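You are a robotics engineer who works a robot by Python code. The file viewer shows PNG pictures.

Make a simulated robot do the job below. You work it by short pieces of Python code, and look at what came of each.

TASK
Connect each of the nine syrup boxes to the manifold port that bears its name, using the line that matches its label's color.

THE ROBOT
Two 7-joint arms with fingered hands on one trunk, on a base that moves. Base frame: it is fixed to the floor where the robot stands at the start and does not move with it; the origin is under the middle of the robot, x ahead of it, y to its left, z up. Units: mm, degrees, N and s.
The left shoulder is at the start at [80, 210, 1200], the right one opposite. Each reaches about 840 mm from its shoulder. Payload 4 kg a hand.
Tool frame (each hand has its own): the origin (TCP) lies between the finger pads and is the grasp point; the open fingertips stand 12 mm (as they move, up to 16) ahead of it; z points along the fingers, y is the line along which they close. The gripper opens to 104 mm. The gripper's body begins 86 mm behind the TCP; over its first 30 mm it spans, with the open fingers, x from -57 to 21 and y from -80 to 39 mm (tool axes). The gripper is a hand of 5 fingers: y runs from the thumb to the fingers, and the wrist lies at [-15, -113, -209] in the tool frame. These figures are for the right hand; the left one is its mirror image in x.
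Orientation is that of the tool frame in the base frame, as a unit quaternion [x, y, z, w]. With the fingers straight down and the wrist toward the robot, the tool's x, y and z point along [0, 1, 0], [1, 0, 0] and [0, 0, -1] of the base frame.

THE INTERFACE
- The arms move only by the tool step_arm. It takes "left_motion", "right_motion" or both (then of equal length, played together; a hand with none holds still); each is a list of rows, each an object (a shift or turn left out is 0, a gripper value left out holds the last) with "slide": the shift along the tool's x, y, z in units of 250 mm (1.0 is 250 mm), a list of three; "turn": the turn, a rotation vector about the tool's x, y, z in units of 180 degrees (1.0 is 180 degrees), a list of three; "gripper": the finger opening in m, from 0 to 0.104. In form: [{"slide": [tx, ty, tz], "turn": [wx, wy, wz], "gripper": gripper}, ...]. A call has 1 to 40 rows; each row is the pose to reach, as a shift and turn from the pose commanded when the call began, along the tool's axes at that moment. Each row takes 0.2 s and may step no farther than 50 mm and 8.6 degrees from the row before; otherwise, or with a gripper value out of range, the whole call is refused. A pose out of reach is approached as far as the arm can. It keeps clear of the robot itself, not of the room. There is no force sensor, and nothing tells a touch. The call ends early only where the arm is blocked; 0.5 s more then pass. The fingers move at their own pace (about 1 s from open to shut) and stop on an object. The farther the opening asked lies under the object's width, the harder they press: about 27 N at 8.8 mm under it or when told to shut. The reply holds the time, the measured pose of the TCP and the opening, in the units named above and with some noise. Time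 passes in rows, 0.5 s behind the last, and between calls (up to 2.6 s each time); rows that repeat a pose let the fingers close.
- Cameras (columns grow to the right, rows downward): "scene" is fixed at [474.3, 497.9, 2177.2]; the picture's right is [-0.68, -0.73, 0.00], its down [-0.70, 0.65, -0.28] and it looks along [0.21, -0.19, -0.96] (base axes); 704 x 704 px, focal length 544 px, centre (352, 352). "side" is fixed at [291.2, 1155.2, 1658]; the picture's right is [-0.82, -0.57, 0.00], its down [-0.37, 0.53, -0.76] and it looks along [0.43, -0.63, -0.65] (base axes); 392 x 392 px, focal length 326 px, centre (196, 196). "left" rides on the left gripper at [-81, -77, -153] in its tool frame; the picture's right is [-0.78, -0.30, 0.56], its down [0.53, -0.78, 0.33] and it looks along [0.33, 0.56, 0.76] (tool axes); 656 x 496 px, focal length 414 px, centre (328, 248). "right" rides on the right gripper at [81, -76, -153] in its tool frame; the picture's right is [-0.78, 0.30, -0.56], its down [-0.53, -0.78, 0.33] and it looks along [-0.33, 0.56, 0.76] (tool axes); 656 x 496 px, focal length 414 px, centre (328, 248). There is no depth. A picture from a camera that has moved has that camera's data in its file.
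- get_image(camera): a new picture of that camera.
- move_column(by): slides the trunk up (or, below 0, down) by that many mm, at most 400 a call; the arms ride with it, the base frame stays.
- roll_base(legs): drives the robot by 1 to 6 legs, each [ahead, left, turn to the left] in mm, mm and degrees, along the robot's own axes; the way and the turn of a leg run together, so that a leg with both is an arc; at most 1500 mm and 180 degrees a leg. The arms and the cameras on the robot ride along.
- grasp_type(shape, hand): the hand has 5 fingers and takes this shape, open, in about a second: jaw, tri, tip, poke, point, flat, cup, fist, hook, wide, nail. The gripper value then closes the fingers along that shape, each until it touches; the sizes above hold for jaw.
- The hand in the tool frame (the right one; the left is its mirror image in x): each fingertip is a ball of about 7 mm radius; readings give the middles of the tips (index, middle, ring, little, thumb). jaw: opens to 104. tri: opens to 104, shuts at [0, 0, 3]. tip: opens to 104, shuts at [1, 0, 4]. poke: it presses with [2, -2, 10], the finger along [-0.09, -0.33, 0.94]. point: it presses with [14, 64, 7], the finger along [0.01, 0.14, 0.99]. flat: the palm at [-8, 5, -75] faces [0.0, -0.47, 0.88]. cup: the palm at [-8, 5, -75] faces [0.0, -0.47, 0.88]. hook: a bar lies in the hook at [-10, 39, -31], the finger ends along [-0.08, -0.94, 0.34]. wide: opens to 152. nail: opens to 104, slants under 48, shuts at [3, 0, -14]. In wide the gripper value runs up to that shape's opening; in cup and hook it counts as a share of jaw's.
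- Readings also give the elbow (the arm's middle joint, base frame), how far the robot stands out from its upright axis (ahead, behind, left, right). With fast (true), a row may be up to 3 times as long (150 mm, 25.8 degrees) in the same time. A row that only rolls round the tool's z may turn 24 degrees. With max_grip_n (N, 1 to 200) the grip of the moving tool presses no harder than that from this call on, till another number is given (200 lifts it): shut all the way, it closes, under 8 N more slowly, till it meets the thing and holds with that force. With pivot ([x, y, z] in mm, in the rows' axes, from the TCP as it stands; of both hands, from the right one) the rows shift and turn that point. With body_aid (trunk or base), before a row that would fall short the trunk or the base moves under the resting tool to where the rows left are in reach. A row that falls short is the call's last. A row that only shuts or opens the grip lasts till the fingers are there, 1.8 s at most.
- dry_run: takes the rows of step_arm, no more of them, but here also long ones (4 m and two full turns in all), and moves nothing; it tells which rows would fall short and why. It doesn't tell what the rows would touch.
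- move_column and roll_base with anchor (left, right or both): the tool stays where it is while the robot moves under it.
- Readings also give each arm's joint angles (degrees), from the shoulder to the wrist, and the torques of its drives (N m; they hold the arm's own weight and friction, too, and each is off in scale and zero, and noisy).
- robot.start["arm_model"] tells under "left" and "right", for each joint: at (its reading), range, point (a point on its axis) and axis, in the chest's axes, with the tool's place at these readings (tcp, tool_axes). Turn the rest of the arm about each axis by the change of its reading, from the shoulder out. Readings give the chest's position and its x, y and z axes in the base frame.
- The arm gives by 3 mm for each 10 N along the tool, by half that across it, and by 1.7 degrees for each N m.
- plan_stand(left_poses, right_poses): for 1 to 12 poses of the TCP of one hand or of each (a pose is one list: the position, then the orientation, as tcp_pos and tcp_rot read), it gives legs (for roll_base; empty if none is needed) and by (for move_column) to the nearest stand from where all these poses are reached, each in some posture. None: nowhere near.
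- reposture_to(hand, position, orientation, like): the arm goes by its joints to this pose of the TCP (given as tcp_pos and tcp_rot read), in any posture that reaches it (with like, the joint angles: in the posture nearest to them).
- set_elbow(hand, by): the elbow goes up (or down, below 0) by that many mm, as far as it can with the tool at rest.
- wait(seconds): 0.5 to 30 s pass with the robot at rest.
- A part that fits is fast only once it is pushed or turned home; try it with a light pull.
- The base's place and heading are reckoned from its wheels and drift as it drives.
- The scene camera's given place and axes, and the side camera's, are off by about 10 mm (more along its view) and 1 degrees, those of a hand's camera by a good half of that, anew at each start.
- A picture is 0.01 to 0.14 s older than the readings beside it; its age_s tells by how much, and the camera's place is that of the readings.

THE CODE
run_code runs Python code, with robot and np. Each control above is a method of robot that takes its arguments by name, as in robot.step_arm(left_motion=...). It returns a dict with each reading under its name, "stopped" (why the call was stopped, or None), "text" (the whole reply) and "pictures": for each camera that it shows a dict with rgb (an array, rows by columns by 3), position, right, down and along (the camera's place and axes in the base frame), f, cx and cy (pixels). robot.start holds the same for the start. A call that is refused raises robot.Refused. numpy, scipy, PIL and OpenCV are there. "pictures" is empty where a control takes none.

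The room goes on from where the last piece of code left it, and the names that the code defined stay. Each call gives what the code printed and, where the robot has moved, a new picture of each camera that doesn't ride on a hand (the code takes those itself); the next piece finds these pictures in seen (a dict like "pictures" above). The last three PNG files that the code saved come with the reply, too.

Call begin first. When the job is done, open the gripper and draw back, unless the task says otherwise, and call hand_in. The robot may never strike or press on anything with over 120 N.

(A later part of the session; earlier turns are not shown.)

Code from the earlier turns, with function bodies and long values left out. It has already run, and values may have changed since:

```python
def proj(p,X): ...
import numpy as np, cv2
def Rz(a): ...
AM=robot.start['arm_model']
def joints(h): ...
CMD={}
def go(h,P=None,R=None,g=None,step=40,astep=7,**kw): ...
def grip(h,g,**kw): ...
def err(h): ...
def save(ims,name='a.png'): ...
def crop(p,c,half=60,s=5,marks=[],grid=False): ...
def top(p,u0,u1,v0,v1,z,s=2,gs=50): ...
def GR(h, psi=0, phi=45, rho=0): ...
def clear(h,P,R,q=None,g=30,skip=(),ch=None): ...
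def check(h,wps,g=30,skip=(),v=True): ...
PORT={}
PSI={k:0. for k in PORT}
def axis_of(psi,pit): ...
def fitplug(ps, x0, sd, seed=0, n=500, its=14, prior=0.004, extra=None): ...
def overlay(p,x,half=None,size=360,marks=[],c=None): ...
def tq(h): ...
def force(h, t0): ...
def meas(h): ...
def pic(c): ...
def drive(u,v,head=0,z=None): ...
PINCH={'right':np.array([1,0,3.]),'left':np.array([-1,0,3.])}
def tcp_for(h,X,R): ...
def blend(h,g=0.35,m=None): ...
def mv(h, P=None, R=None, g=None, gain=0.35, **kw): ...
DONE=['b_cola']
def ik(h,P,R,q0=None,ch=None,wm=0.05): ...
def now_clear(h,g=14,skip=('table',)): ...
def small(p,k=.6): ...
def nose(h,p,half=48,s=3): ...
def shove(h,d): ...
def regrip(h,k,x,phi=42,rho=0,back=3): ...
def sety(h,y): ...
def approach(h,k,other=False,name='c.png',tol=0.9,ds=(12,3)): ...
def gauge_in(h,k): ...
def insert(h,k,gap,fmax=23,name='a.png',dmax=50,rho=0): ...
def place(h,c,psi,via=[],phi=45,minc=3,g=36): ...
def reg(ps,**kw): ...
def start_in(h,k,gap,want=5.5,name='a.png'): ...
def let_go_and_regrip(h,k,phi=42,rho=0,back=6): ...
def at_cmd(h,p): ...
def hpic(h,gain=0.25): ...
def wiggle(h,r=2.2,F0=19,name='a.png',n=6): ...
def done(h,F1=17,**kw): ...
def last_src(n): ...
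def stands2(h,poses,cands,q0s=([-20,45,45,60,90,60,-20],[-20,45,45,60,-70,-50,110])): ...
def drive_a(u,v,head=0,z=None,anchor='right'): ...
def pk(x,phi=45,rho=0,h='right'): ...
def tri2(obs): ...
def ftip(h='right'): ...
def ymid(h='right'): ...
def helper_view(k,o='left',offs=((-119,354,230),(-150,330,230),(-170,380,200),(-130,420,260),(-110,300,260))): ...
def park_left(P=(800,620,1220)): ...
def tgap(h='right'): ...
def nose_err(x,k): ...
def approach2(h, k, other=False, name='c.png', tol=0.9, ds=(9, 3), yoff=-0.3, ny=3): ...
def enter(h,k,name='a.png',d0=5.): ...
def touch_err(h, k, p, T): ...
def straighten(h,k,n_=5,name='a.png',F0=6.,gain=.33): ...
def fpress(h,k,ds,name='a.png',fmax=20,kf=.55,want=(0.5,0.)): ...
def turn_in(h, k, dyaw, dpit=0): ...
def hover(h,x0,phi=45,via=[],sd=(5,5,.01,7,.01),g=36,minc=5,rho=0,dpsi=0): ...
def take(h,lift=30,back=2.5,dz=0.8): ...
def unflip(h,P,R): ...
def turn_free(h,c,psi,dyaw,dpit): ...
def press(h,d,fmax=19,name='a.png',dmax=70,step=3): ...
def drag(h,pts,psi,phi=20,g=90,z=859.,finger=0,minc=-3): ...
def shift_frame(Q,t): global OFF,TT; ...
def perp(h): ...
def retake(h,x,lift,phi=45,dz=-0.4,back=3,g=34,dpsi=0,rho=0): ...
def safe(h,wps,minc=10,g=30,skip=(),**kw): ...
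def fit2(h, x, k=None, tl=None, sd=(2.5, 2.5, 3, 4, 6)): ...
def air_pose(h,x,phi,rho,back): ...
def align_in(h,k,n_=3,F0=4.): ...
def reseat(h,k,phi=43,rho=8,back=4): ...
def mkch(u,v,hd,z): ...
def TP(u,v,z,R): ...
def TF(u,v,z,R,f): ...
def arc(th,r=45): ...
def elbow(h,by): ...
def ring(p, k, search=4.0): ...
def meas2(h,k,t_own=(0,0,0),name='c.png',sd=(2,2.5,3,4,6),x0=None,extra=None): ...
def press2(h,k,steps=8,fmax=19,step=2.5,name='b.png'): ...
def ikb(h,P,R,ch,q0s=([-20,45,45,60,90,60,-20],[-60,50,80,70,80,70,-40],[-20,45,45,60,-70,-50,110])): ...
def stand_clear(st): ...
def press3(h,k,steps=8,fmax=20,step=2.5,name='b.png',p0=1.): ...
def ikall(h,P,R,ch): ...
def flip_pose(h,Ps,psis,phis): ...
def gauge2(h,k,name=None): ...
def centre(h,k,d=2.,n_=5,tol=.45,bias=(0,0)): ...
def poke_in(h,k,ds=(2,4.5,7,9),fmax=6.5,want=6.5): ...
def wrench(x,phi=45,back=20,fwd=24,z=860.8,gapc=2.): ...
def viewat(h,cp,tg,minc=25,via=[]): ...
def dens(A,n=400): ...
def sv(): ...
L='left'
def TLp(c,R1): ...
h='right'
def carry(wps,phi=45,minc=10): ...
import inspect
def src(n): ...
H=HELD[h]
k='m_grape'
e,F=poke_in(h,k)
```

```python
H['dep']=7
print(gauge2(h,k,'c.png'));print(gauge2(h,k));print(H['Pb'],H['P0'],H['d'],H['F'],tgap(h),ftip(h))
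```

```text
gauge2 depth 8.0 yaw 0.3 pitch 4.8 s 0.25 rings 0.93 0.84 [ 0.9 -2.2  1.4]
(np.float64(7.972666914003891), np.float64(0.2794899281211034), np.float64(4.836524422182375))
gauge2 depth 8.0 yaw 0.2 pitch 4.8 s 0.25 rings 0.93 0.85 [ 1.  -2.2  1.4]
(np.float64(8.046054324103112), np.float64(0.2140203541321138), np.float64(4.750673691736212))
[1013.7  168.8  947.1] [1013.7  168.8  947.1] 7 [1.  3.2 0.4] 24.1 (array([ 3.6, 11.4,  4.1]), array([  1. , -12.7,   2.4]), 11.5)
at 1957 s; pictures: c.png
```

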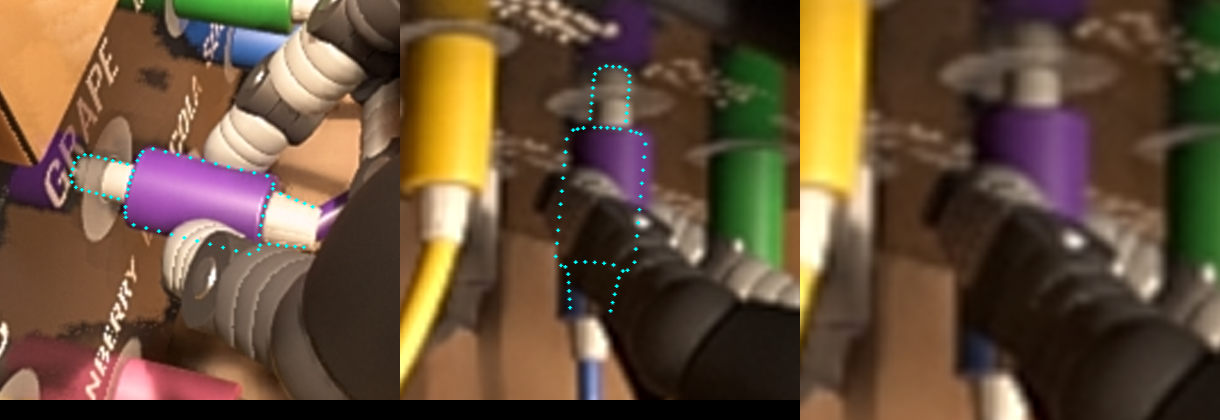

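```python
H['Pb']=H['Pb']-np.array([0,1.1,1.2]);H['P0']=H['Pb'].copy();ims=[]
def look2(k):
    p=pic(h);pl=pic('left')
    return np.vstack([crop(p,proj(p,PORT[k]-axis_of(PSI[k],0)*10),48,3),crop(pl,proj(pl,PORT[k]-axis_of(PSI[k],0)*10),24,6)])
for d in (8.5,11,13.5):
    Fn=np.clip(H['F'][0]+4,0,16);H['bias']=Rz(PSI[k])@np.array([0,.1*Fn,.08*Fn]);H['P0']=H['Pb']+H['bias']
    F=shove(h,d);g=gauge2(h,k);H['dep']=g[0];ims.append(look2(k));print(tgap(h))
    if F[0]>14 or g[0]>12.6:break
save(ims,'b.png')
```

```text
cmd 8.5 adv 6.5 F [3.3 1.4 0.3]
gauge2 depth 8.3 yaw -0.6 pitch 4.8 s 0.25 rings 0.92 0.88 [ 0.9 -2.   1.3]
23.7
cmd 11 adv 9.5 F [5.  0.7 0.8]
gauge2 depth 8.7 yaw 0.1 pitch 5.2 s 0.25 rings 0.90 0.89 [-0.2 -1.8  0.8]
24.3
cmd 13.5 adv 10.0 F [ 9.7  0.4 -0.4]
gauge2 depth 10.0 yaw 0.7 pitch 5.0 s 0.23 rings 0.71 0.83 [ 0.8 -0.7  0.6]
24.3
at 1959 s; pictures: scene, side, b.png
```

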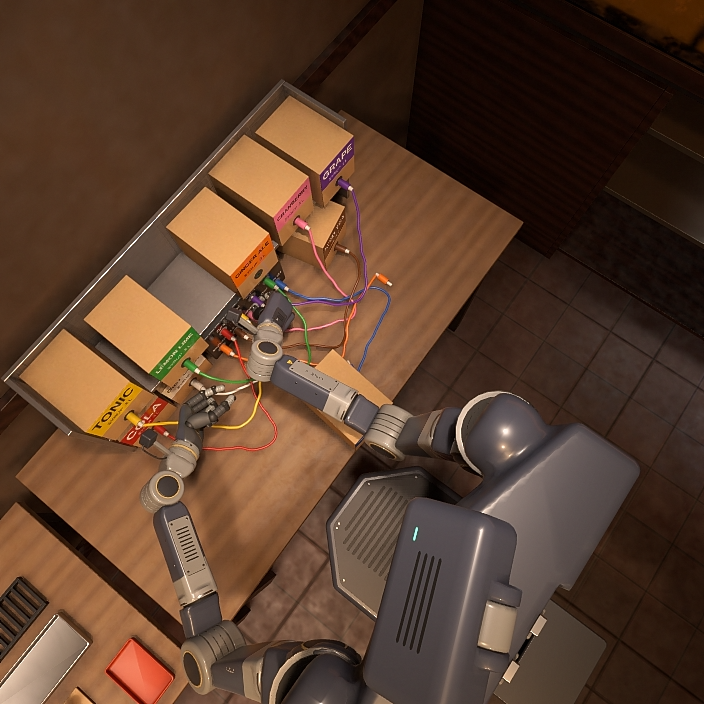

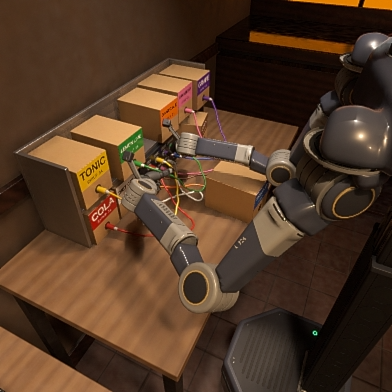

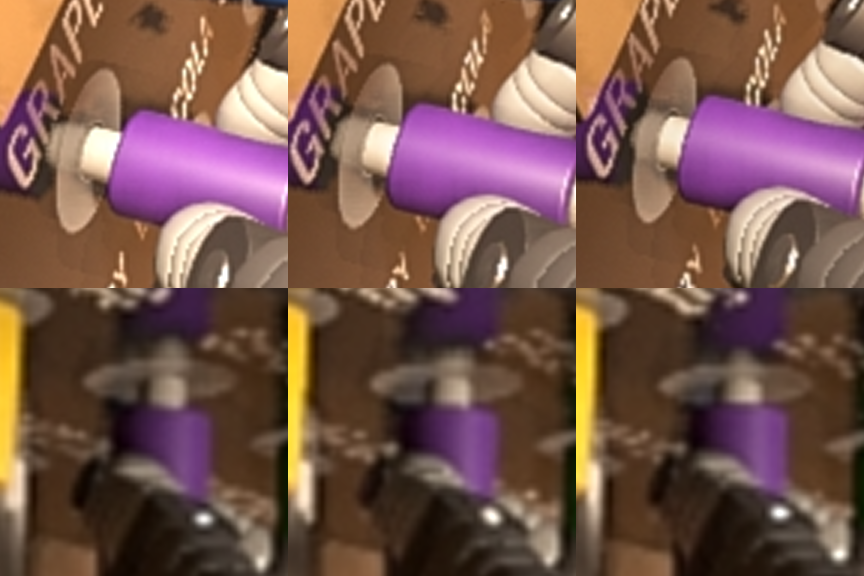

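```python
ims=[]
for d in (15.5,17.5,19.5,21):
    Fn=np.clip(H['F'][0]+4,0,16);H['bias']=Rz(PSI[k])@np.array([0,.1*Fn,.08*Fn]);H['P0']=H['Pb']+H['bias']
    F=shove(h,d);g=gauge2(h,k);H['dep']=g[0];ims.append(look2(k));print(tgap(h),ftip(h))
    if F[0]>18 or g[0]>12.6:break
save(ims,'b.png')
```

```text
cmd 15.5 adv 11.4 F [12.   0.3 -1.2]
gauge2 depth 10.4 yaw -0.1 pitch 0.3 s 0.22 rings 0.74 0.70 [ 2.2 -1.5  1.5]
23.5 (array([ 0.6, 11. ,  3.9]), array([  0.1, -12.5,   1.8]), 10.2)
cmd 17.5 adv 11.9 F [12.7  0.4 -1. ]
gauge2 depth 11.3 yaw 1.0 pitch 4.6 s 0.23 rings 0.74 0.66 [ 1.2 -2.1  1.4]
23.5 (array([ 0.6, 11. ,  3.9]), array([  0.1, -12.5,   1.8]), 10.2)
cmd 19.5 adv 15.4 F [8.3 2.3 0.9]
gauge2 depth 14.7 yaw 1.0 pitch 3.1 s 0.19 rings 0.71 0.60 [ 0.5 -0.9  0.7]
23.5 (array([ 0.6, 11. ,  3.9]), array([  0.1, -12.5,   1.8]), 10.0)
at 1960 s; pictures: scene, side, b.png
```

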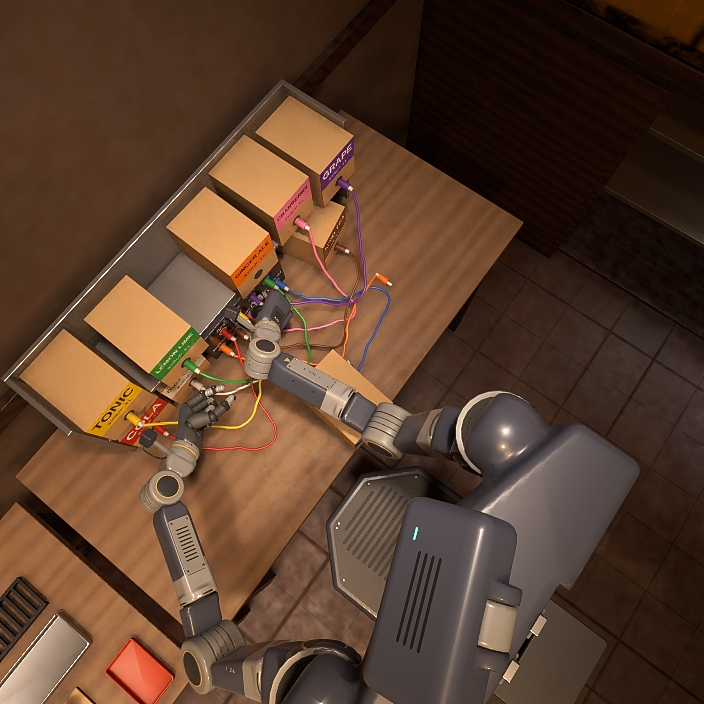

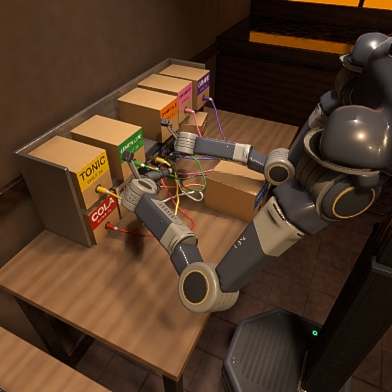

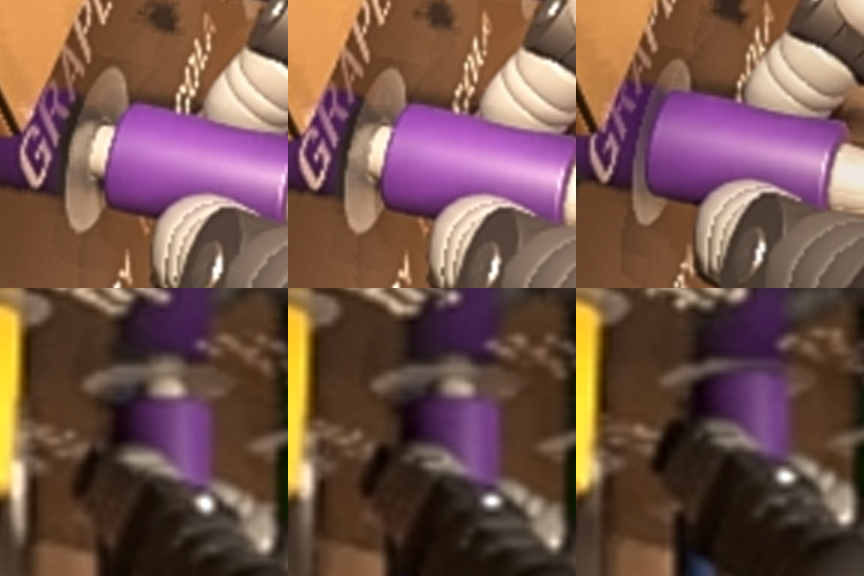

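```python
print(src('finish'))
done(h,F1=15);print(DONE)
```

```text
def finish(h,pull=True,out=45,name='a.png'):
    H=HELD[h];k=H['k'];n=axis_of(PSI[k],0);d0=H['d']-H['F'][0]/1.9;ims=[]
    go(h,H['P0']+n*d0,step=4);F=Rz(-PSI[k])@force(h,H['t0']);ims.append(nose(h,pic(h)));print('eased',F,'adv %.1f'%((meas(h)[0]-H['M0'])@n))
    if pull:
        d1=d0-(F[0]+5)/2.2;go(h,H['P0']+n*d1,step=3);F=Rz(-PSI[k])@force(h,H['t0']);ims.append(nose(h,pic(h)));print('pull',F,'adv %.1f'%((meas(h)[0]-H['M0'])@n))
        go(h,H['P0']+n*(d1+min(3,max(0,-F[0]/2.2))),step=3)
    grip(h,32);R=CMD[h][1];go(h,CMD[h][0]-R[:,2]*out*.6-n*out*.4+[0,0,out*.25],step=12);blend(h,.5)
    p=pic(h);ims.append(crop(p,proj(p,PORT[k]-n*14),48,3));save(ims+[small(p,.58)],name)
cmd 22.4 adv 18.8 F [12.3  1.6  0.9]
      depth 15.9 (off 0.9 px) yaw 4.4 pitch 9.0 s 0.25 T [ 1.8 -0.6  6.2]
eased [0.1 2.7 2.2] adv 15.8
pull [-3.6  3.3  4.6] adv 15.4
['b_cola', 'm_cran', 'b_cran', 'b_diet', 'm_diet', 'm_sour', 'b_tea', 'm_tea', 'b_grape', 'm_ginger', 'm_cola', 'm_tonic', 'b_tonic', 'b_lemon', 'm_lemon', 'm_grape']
at 1965 s; pictures: scene, side, a.png
```

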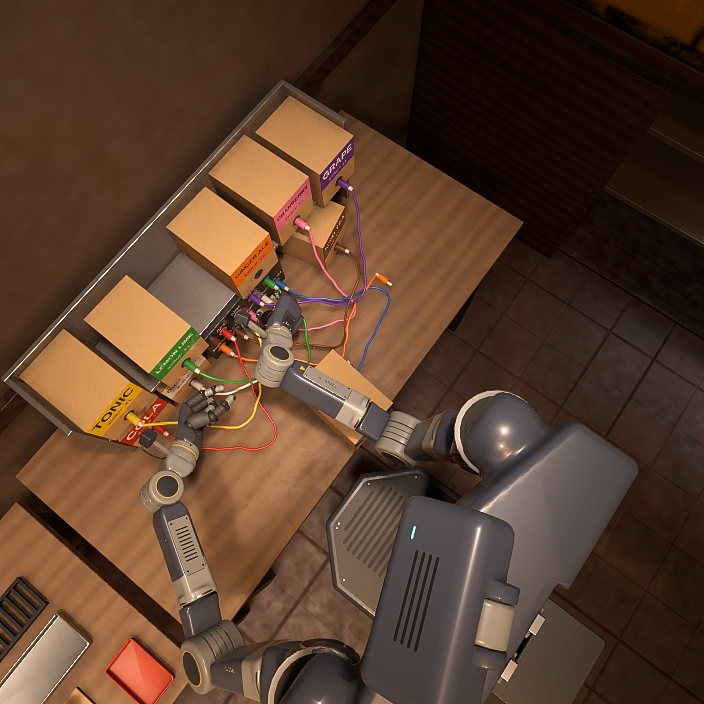

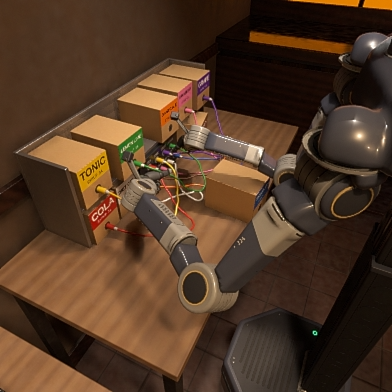

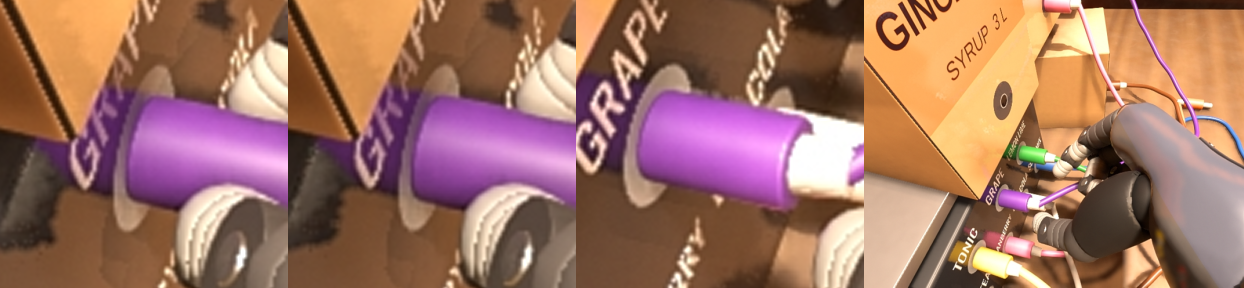

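```python
a=pic(L)
P,R=CMD[h]
safe(h,[(P+[-15,0,35],R)],g=32,step=12,minc=8);b=pic(L)
safe(h,[(P+[-60,0,130],R)],g=32,step=20,minc=8);c=pic(L)
save([small(a,.7),small(b,.7),small(c,.7)],'a.png')
P,R=CMD[L];safe(L,[(P+[-10,0,70],R)],minc=15);park_left((800,620,1220))
save([pic(h)],'b.png')
```

```text
check right clear (41.6, 'sour', 21, array([ 977.9,  168.7, 1013.5])) margin 37 ikerr 0.0 qend [-17.7  26.2   7.7  80.1 -49.5 -77.5 115.6]
check right clear (39.2, 'sour', 21, array([ 932.9,  168.7, 1108.5])) margin 22 ikerr 0.0 qend [-18.   28.    5.3  98.4 -48.6 -92.7 102.2]
check left clear (65.9, 'lemon', 5, array([ 909.9,  389.4, 1072. ])) margin 63 ikerr 0.0 qend [ 36.7  48.2 -67.8  81.1  86.  -52.5  64.5]
check left clear (82.0, 'lemon', 5, array([ 894.9,  419.4, 1127. ])) margin 27 ikerr 0.0 qend [ 73.1  52.8 -55.8  96.5 104.9 -88.   59.5]
at 1971 s; pictures: scene, side, a.png, b.png
```

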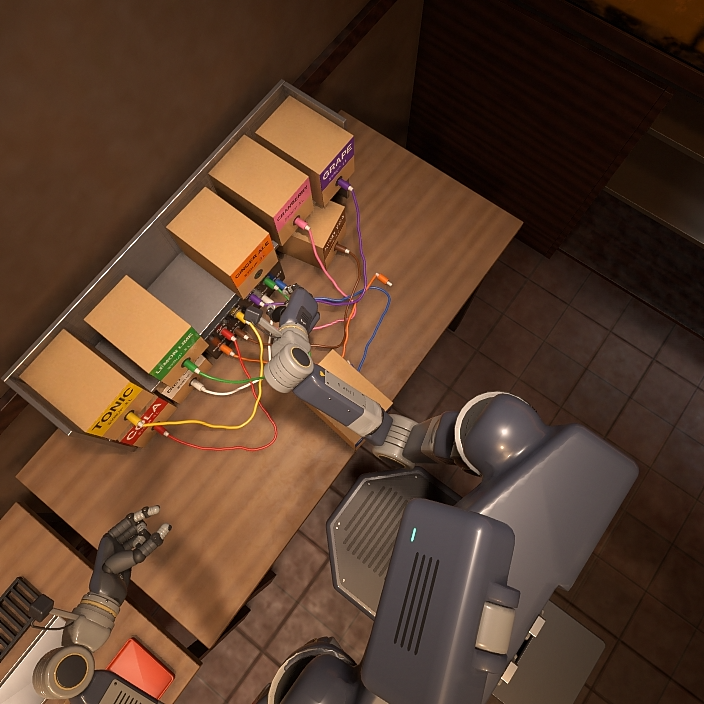

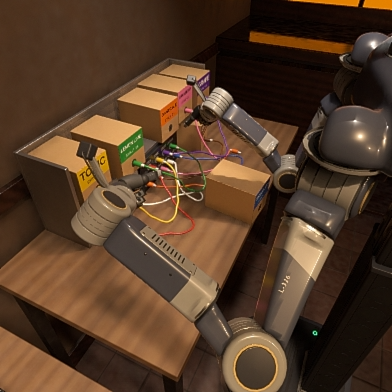

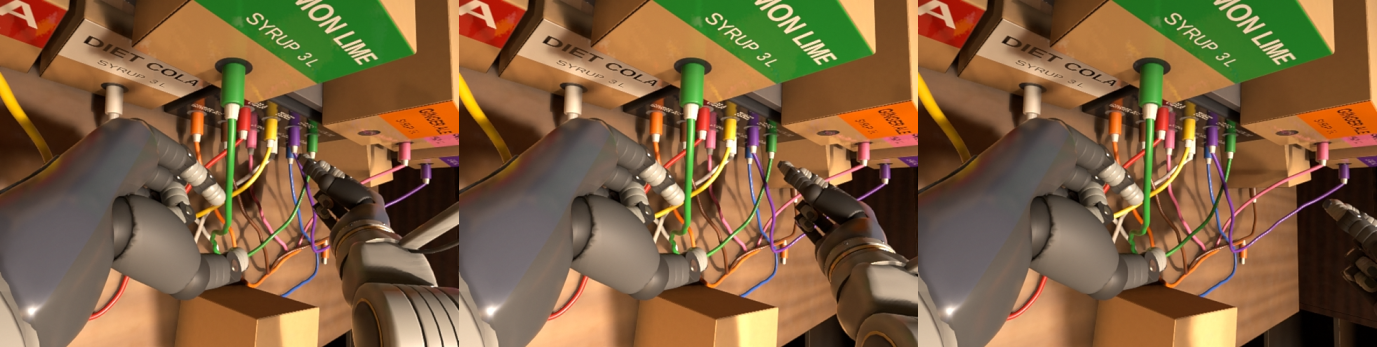

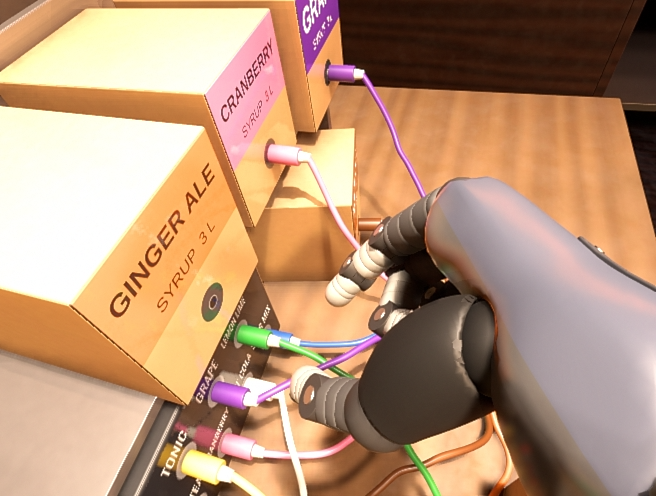

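```python
safe(h,[(np.array([850,120,1150.]),CMD[h][1])],minc=20)
print(stand_clear((340,180,0,1335)))
drive(340,180,0,1335) if 'drive' in globals() else None
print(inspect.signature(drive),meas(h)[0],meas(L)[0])
p=viewat(h,(840,20,1230),(850,0,858))
if p is not None: save([p,top(p,660,1040,-250,250,858,s=2)],'a.png')
```

```text
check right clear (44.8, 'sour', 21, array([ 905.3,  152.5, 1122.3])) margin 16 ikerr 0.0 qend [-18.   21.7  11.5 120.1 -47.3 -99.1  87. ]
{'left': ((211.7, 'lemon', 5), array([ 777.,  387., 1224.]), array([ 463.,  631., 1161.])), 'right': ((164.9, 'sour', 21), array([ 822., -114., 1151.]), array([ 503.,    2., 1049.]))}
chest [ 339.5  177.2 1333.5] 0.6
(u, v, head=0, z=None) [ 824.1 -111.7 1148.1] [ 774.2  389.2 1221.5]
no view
at 1974 s; pictures: scene, side
```

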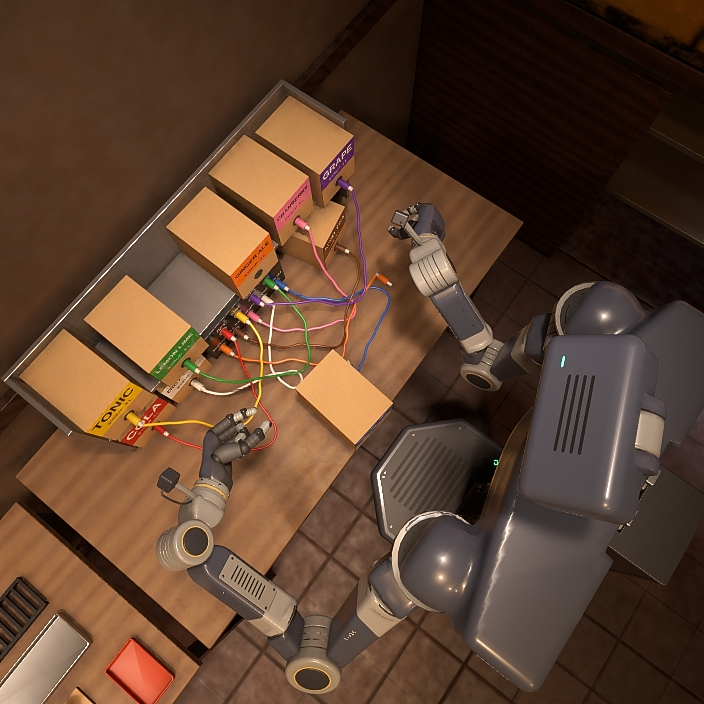

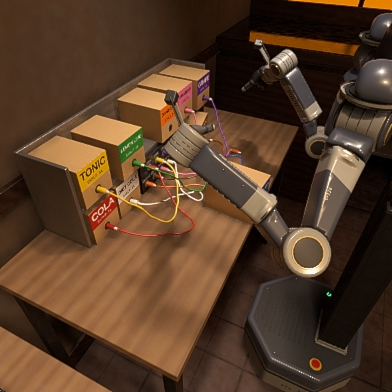

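```python
p=None
for cp in [(800,-20,1200),(780,-60,1180),(760,-40,1200),(800,-120,1200),(740,0,1230)]:
    p=viewat(h,cp,(860,-10,858))
    if p is not None: print(cp);break
pl=pic(L)
save([p,pl],'a.png');save([top(p,660,1040,-250,250,858,s=2)],'b.png');print(joints(h))
```

```text
view [ 842.   57. 1032.] 78
check right clear (86.4, 'sour', 10, array([ 842. ,   57. , 1032.3])) margin 8 ikerr 0.0 qend [-63.4  57.2  74.8  95.4 -56.7 -96.4 147.5]
(800, -20, 1200)
[ -58.4   46.8   61.7   95.7  -45.1 -104.8  154.4]
at 1977 s; pictures: scene, side, a.png, b.png
```

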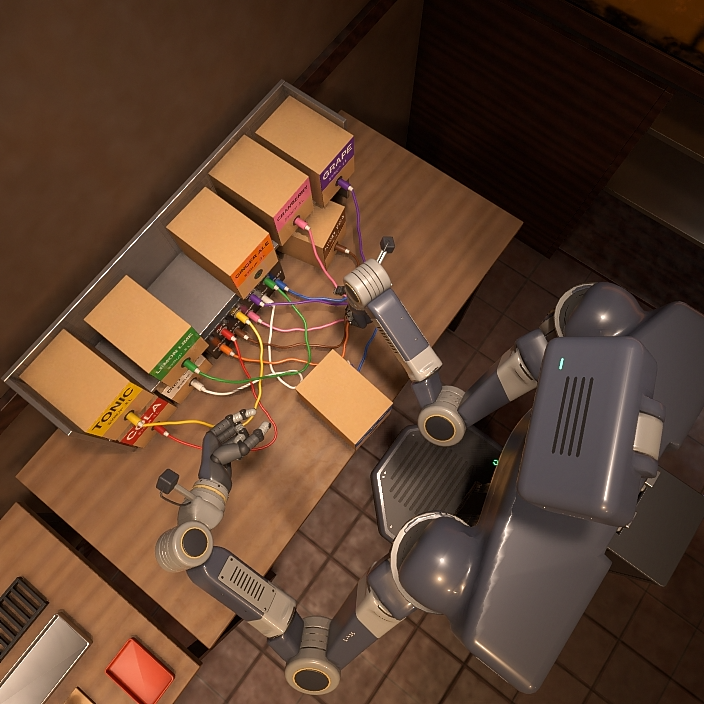

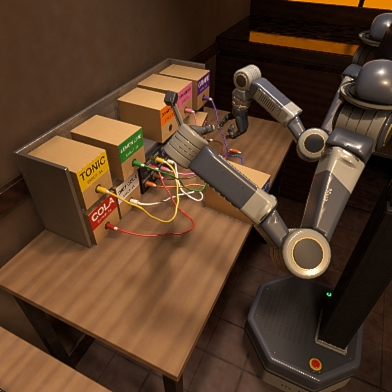

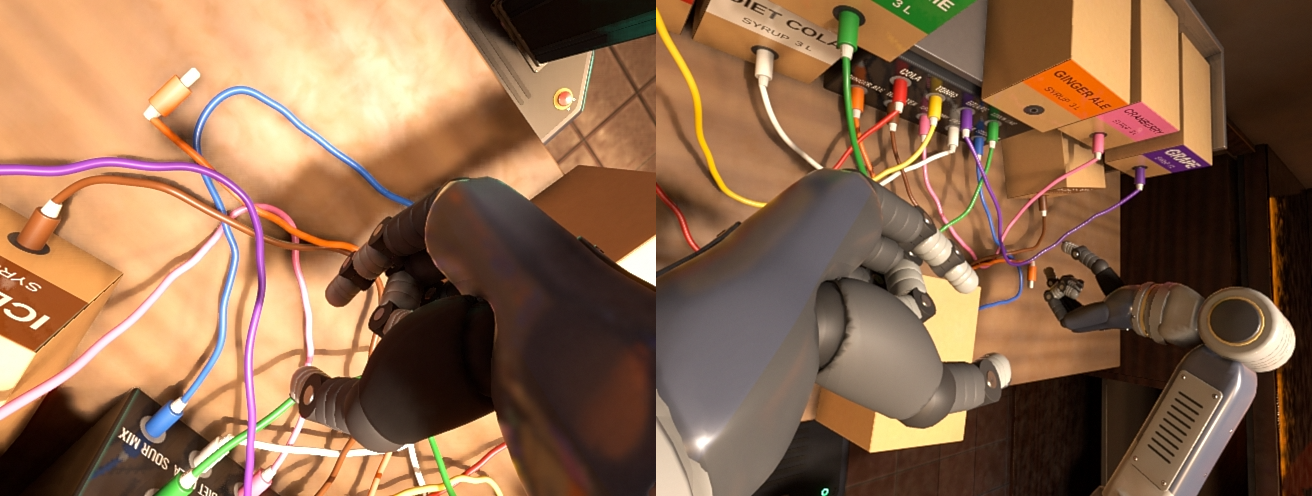

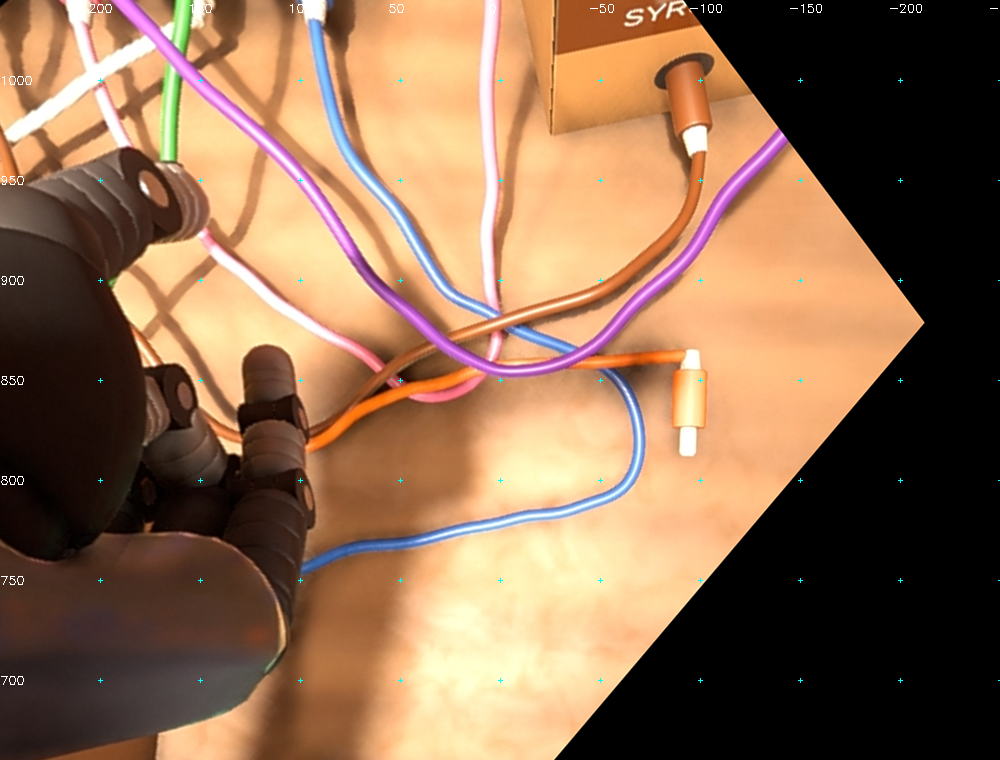

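```python
xo,s=fitplug([p],np.array([841,-94.5,858,180,0.]),(4,4,.01,8,.01));print(xo,s)
save([crop(p,np.array([255,225.]),70,5),overlay(p,xo,size=400)],'a.png')
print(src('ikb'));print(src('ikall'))
for st in [(340,180,0,1335),(300,0,0,1290),(260,-150,0,1290),(300,-200,25,1290),(300,-300,45,1290)]:
    ch=mkch(*st)
    for phi in (45,20,0):
        row=[];q=None
        for psi in range(0,200,20):
            R=GR(h,psi,phi);P=TP(800,-90,862,R);q,e,m=ik(h,P,R,q0=q if q is not None else [-20,10,0,90,-20,-60,90],ch=ch);row.append('%d:%s'%(psi,int(m) if e<1 else 'x'))
        print(st,phi,' '.join(row))
```

```text
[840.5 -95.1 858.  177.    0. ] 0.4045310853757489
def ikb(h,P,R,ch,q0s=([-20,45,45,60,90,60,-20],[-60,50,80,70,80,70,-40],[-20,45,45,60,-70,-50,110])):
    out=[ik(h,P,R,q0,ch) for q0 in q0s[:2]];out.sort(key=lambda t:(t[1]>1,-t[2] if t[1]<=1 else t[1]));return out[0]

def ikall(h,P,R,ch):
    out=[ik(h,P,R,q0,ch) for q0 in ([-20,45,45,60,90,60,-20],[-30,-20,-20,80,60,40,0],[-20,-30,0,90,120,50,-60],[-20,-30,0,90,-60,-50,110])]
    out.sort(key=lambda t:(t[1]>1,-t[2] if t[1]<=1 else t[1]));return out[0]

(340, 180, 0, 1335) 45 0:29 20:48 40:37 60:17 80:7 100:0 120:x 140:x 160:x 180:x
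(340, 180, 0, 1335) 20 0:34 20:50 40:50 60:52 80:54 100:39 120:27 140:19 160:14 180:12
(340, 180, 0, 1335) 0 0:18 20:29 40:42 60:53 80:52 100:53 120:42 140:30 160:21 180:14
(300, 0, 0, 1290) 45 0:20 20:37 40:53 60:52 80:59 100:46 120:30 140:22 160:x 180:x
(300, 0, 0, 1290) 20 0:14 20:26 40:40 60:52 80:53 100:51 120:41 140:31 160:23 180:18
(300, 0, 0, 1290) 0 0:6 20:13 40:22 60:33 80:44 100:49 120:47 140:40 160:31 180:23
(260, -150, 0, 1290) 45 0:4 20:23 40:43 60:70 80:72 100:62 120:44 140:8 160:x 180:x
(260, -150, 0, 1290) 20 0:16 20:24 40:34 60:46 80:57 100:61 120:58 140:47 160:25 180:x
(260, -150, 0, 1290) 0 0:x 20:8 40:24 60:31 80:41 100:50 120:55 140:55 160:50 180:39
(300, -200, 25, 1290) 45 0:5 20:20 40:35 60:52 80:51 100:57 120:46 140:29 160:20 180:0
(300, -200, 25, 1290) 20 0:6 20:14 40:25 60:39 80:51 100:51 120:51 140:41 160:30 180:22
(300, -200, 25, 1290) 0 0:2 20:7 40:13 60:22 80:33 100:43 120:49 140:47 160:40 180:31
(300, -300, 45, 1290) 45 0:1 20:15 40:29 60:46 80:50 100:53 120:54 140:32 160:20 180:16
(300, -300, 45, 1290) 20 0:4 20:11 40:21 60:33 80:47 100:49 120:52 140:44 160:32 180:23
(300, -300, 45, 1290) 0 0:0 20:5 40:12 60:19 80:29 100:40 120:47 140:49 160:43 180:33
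at 1977 s; pictures: a.png
```

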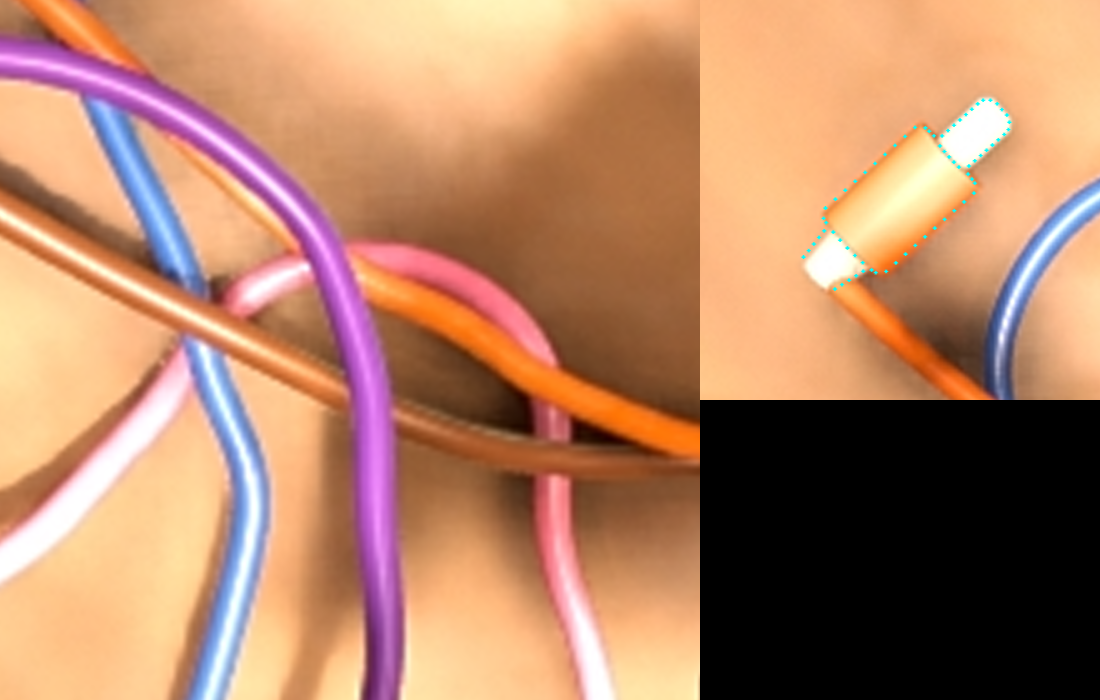

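```python
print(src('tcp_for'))
phi=25
q=None
for psi in range(0,181,20):
    R=GR(h,psi,phi);P=tcp_for(h,np.array([755,-85,860.]),R);q,e,m=ik(h,P,R,q0=q if q is not None else [-20,10,0,90,-20,-60,90]);print(psi,round(e,1),round(m),np.round(q),clear(h,P,R,q,30))
R=GR(h,-3,phi);P=tcp_for(h,xo[:3],R)
print(check(h,[(np.array([790,-60,1080.]),R),(P+[-30,-15,70],R)],30))
```

```text
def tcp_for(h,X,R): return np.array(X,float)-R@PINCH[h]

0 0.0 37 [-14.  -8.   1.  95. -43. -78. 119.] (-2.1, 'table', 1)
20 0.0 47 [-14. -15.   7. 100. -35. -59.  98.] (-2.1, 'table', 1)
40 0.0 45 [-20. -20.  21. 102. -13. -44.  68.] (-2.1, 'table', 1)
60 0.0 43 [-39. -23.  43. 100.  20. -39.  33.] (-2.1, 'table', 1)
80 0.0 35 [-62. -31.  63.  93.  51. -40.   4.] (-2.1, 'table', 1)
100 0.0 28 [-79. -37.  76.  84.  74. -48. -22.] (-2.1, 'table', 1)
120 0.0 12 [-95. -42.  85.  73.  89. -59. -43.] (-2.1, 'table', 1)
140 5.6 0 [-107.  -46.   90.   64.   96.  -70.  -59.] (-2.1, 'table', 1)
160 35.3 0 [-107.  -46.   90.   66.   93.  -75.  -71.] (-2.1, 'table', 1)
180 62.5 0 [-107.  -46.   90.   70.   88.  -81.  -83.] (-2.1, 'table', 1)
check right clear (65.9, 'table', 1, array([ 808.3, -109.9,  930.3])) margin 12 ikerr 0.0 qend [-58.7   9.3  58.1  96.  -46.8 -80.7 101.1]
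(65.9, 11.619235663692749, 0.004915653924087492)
at 1977 s; pictures: none, as the robot has not moved
```

```python
for st in [(300,0,0,1290),(300,0,0,1335),(260,0,0,1290),(280,60,0,1290)]:
  ch=mkch(*st)
  for phi in (20,):
    q=None;print(st,phi)
    for psi,c in [(0,(841,-95,858)),(0,(790,-95,885)),(40,(760,-90,885)),(80,(760,-90,885)),(120,(760,-90,885)),(140,(760,-90,885)),(160,(755,-85,860))]:
        R=GR(h,psi,phi);P=tcp_for(h,np.array(c,float),R);q,e,m=ik(h,P,R,q0=q if q is not None else [-20,10,0,90,-20,-60,90],ch=ch);print('  ',psi,round(e,1),round(m),np.round(q),clear(h,P,R,q,30,ch=ch,skip=('table',)))
    R=GR(h,-20,45);P=tcp_for(h,np.array([755,-85,858.]),R);q,e,m=ik(h,P,R,q0=[-20,10,0,90,-20,-60,90],ch=ch);print('   repick',round(e,1),round(m),np.round(q))
print(AM[h]['range'])
```

```text
(300, 0, 0, 1290) 20
   0 0.0 19 [-30.  32.  -2.  60. -40. -96. 126.] (101.6, 'tea', 18)
   0 0.0 11 [ -35.   24.    0.   75.  -42. -104.  123.] (131.7, 'sour', 25)
   40 0.0 35 [-31.   4.  -1. 100. -34. -80.  88.] (182.1, 'sour', 18)
   80 0.0 43 [-20.  -1.   8. 104.   2. -62.  29.] (180.0, 'tea', 5)
   120 0.0 35 [ -6.  12.  10.  91.  33. -80. -26.] (168.3, 'tea', 6)
   140 0.0 24 [ -0.  21.   5.  80.  39. -91. -44.] (151.3, 'tea', 12)
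   160 0.0 19 [  3.  28.  -2.  65.  42. -96. -61.] (144.1, 'tea', 12)
   repick 0.0 5 [ -50.   21.    3.   64.  -53. -106.  167.]
(300, 0, 0, 1335) 20
   0 0.0 25 [-30.  32.  -3.  51. -39. -90. 132.] (101.6, 'tea', 18)
   0 0.0 16 [-33.  23.  -3.  69. -40. -99. 129.] (131.7, 'sour', 25)
   40 0.0 42 [-29.   2.  -3.  93. -36. -73.  93.] (182.1, 'sour', 18)
   80 0.0 50 [-19.  -3.   7.  97.   2. -53.  29.] (180.0, 'tea', 5)
   120 0.0 42 [ -6.  10.   9.  85.  34. -73. -31.] (168.3, 'tea', 6)
   140 0.0 30 [ -0.  19.   5.  74.  39. -85. -49.] (151.3, 'tea', 12)
   160 0.0 25 [  2.  28.  -1.  57.  42. -90. -66.] (144.1, 'tea', 12)
   repick 0.1 0 [-58.  23.  19.  54. -59. -98. 172.]
(260, 0, 0, 1290) 20
   0 0.0 24 [-28.  39.  -3.  48. -39. -91. 127.] (101.6, 'tea', 18)
   0 0.0 14 [ -31.   31.   -2.   67.  -41. -101.  123.] (131.7, 'sour', 25)
   40 0.0 37 [-24.  10.  -5.  93. -32. -78.  85.] (182.1, 'sour', 18)
   80 0.0 50 [-10.   6.  -0.  97.   3. -62.  27.] (180.0, 'tea', 5)
   120 0.0 37 [  2.  19.  -0.  82.  34. -78. -25.] (168.3, 'tea', 6)
   140 0.0 28 [  6.  28.  -4.  70.  42. -87. -43.] (151.3, 'tea', 12)
   160 0.0 23 [  6.  36.  -9.  53.  47. -92. -62.] (144.1, 'tea', 12)
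   repick 0.0 6 [ -45.   27.    2.   56.  -54. -102.  166.]
(280, 60, 0, 1290) 20
   0 0.0 24 [-23.  30.  -1.  63. -41. -91. 119.] (101.6, 'tea', 18)
   0 0.0 16 [-25.  22.  -1.  79. -41. -99. 116.] (131.7, 'sour', 25)
   40 0.0 41 [-19.   2.   0. 101. -29. -74.  77.] (182.1, 'sour', 18)
   80 0.0 45 [ -6.   2.   8. 102.  12. -64.  14.] (180.0, 'tea', 5)
   120 0.0 30 [  6.  17.   7.  85.  36. -85. -34.] (168.3, 'tea', 6)
   140 0.0 20 [ 11.  26.   1.  73.  41. -95. -50.] (151.3, 'tea', 12)
   160 0.0 17 [ 13.  33.  -7.  58.  45. -98. -67.] (144.1, 'tea', 12)
   repick 0.0 11 [ -38.   16.   -1.   70.  -54. -101.  161.]
[[-107.0, 107.0], [-66.0, 124.0], [-147.0, 147.0], [2.0, 147.0], [-164.0, 164.0], [-115.0, 115.0], [-172.0, 172.0]]
at 1977 s; pictures: none, as the robot has not moved
```

```python
phi=20
R=GR(h,0,30);safe(h,[(np.array([800,0,1090.]),R)],minc=20);print(joints(h))
print(stand_clear((290,40,0,1325)))
drive(290,40,0,1325)
if joints(h)[2]>30: elbow(h,-80)
print(joints(h))
grip(h,30)
R=GR(h,-3,phi);P=tcp_for(h,xo[:3],R)
safe(h,[(P+[-60,-25,110],R),(P+[-22,-8,50],R)],g=30,minc=8);blend(h,.7)
p1=hpic(h);x1,s1=fitplug([p1],xo,(8,8,.01,7,.01));print(x1,s1,joints(h))
save([overlay(p1,x1,size=300),p1],'a.png')
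```

```text
check right clear (100.2, 'sour', 10, array([ 837.1,   50. , 1040.6])) margin 12 ikerr 0.0 qend [-72.8  33.6  57.1 110.2 -71.4 -93.8  87.2]
[-69.2  30.4  51.1 110.7 -68.9 -97.6  88.2]
{'left': ((187.0, 'sour', 10), array([ 727.,  246., 1215.]), array([ 413.,  491., 1152.])), 'right': ((216.4, 'table', 1), array([ 748., -144., 1081.]), array([ 403.,  -33., 1060.]))}
chest [ 290.1   36.4 1328.3] 0.7
elbow None [ -52.7   23.8   29.6  110.8  -61.1 -106.6   92.6] [ 424.6  -82.8 1044.2]
[ -52.7   23.8   29.6  110.8  -61.1 -106.6   92.6]
check right clear (46.6, 'table', 1, array([ 816.5, -103. ,  910.5])) margin 11 ikerr 0.0 qend [-48.3  29.9  34.9  69.8 -57.8 -90.3 114.2]
[839.8 -94.7 858.  178.2   0. ] 0.24783908840642696 [-47.   28.7  31.9  69.9 -56.  -90.8 115.5]
at 1987 s; pictures: scene, side, a.png
```

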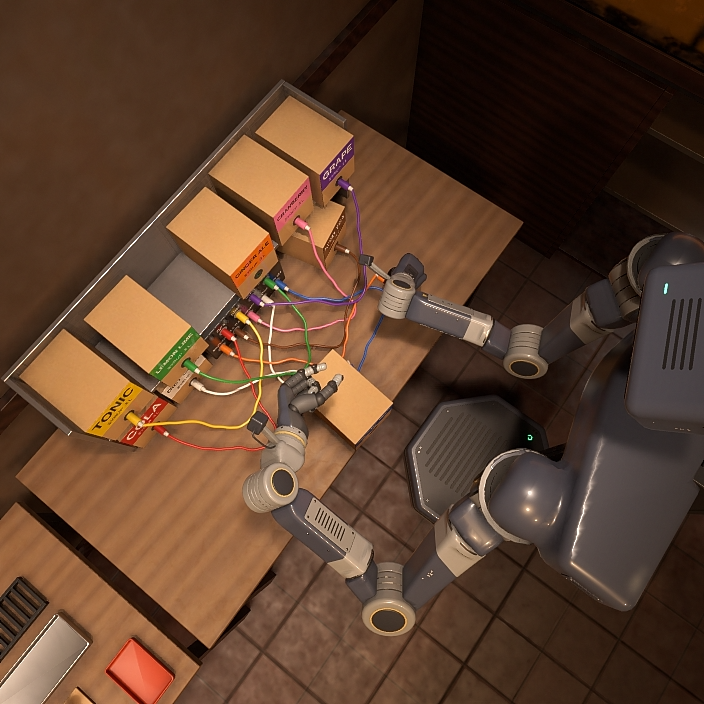

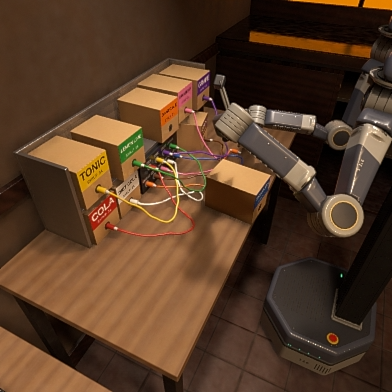

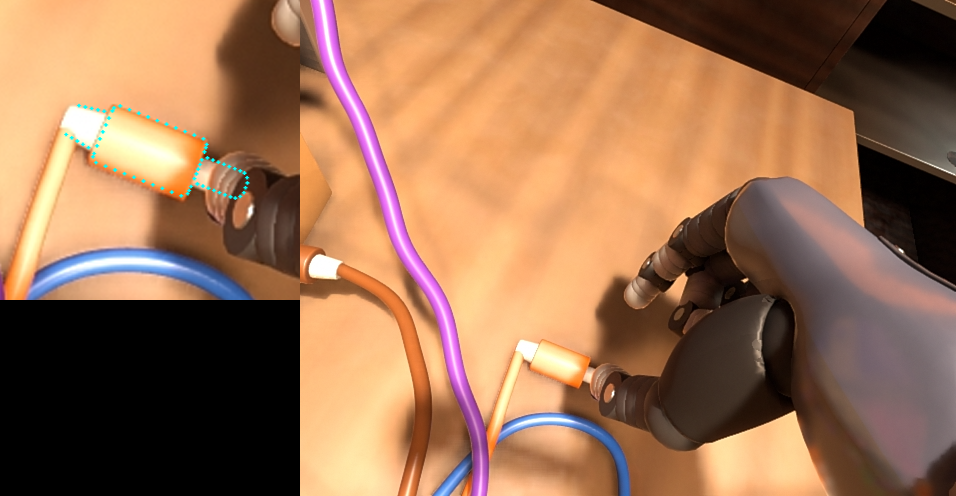

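```python
R=GR(h,-2.5,phi);P=tcp_for(h,x1[:3],R)
safe(h,[(P+[-6,-1,22],R)],g=30,minc=4,step=12);blend(h,.35)
p2=hpic(h);x2,s2=fitplug([p2],x1,(2.5,2.5,.01,4,.01));print(x2,s2,now_clear(h,30,skip=()),ftip(h))
save([overlay(p2,x2,size=300),p2],'a.png')
```

```text
check right clear (18.6, 'table', 1, array([831.8, -95.7, 882.5])) margin 28 ikerr 0.0 qend [-42.9  31.2  29.   61.  -55.8 -87.  119.3]
[840.5 -92.8 858.  178.5   0. ] 0.3035801204137871 (18.1, 'table', 1) (array([ 0.6, 22.3,  4.1]), array([  0.2, -22.8,   3. ]), 29.8)
at 1988 s; pictures: scene, side, a.png
```

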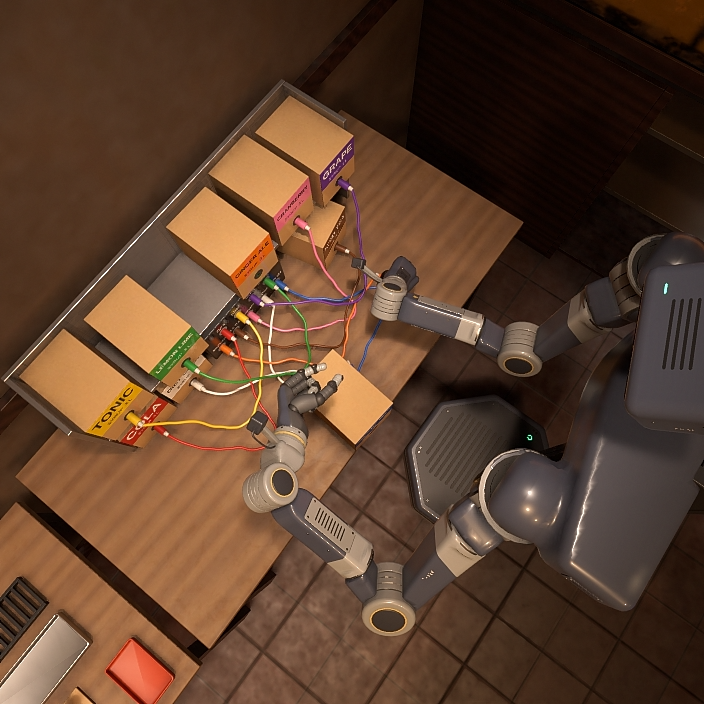

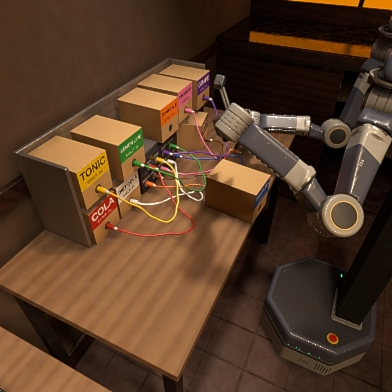

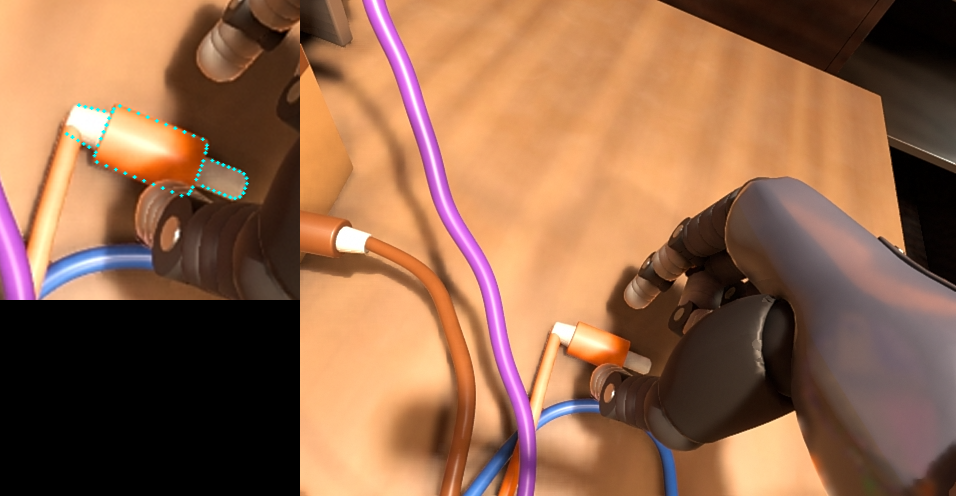

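```python
print(PINCH[h])
ball=np.array([.4,0,3.5]);zb=858.5+(GR(h,0,45)@(ball-PINCH[h]))[2];print(zb)
xg=x1*.35+x2*.65
R=GR(h,xg[3]-180,phi);P=np.array([xg[0]+1.5,xg[1],zb])-R@ball
mv(h,P+[0,0,8],R,step=8);t0=tq(h);go(h,P,R,step=4);F=force(h,t0);print('down',err(h)[0],F)
if F[2]>-10:
    grip(h,0);g=tgap(h);print('gap',g,ftip(h));j=0
    while g>=27.5 and j<6:
        P=P+[0,0,.5];go(h,P,R);g=tgap(h);j+=1;print('  up',g)
    pb=pic(h)
    if 23<g<27.5: mv(h,P+[0,0,14],R,step=6)
    pc=hpic(h);print(tgap(h),ftip(h));save([crop(pb,np.array([310,335.]),70,3),crop(pc,np.array([310,335.]),70,3),small(pc,.8)],'a.png')
```

```text
[1. 0. 3.]
857.7221825406948
down [-0.1  0.8  4.8] [ 2.1 -1.  -5. ]
gap 23.7 (array([ 0.7, 10.2,  4.2]), array([ -3.3, -13.5,   2.1]), 7.5)
24.2 (array([ 0.7, 10.2,  4.2]), array([ -0.1, -14. ,   1.6]), 7.1)
at 1992 s; pictures: scene, side, a.png
```

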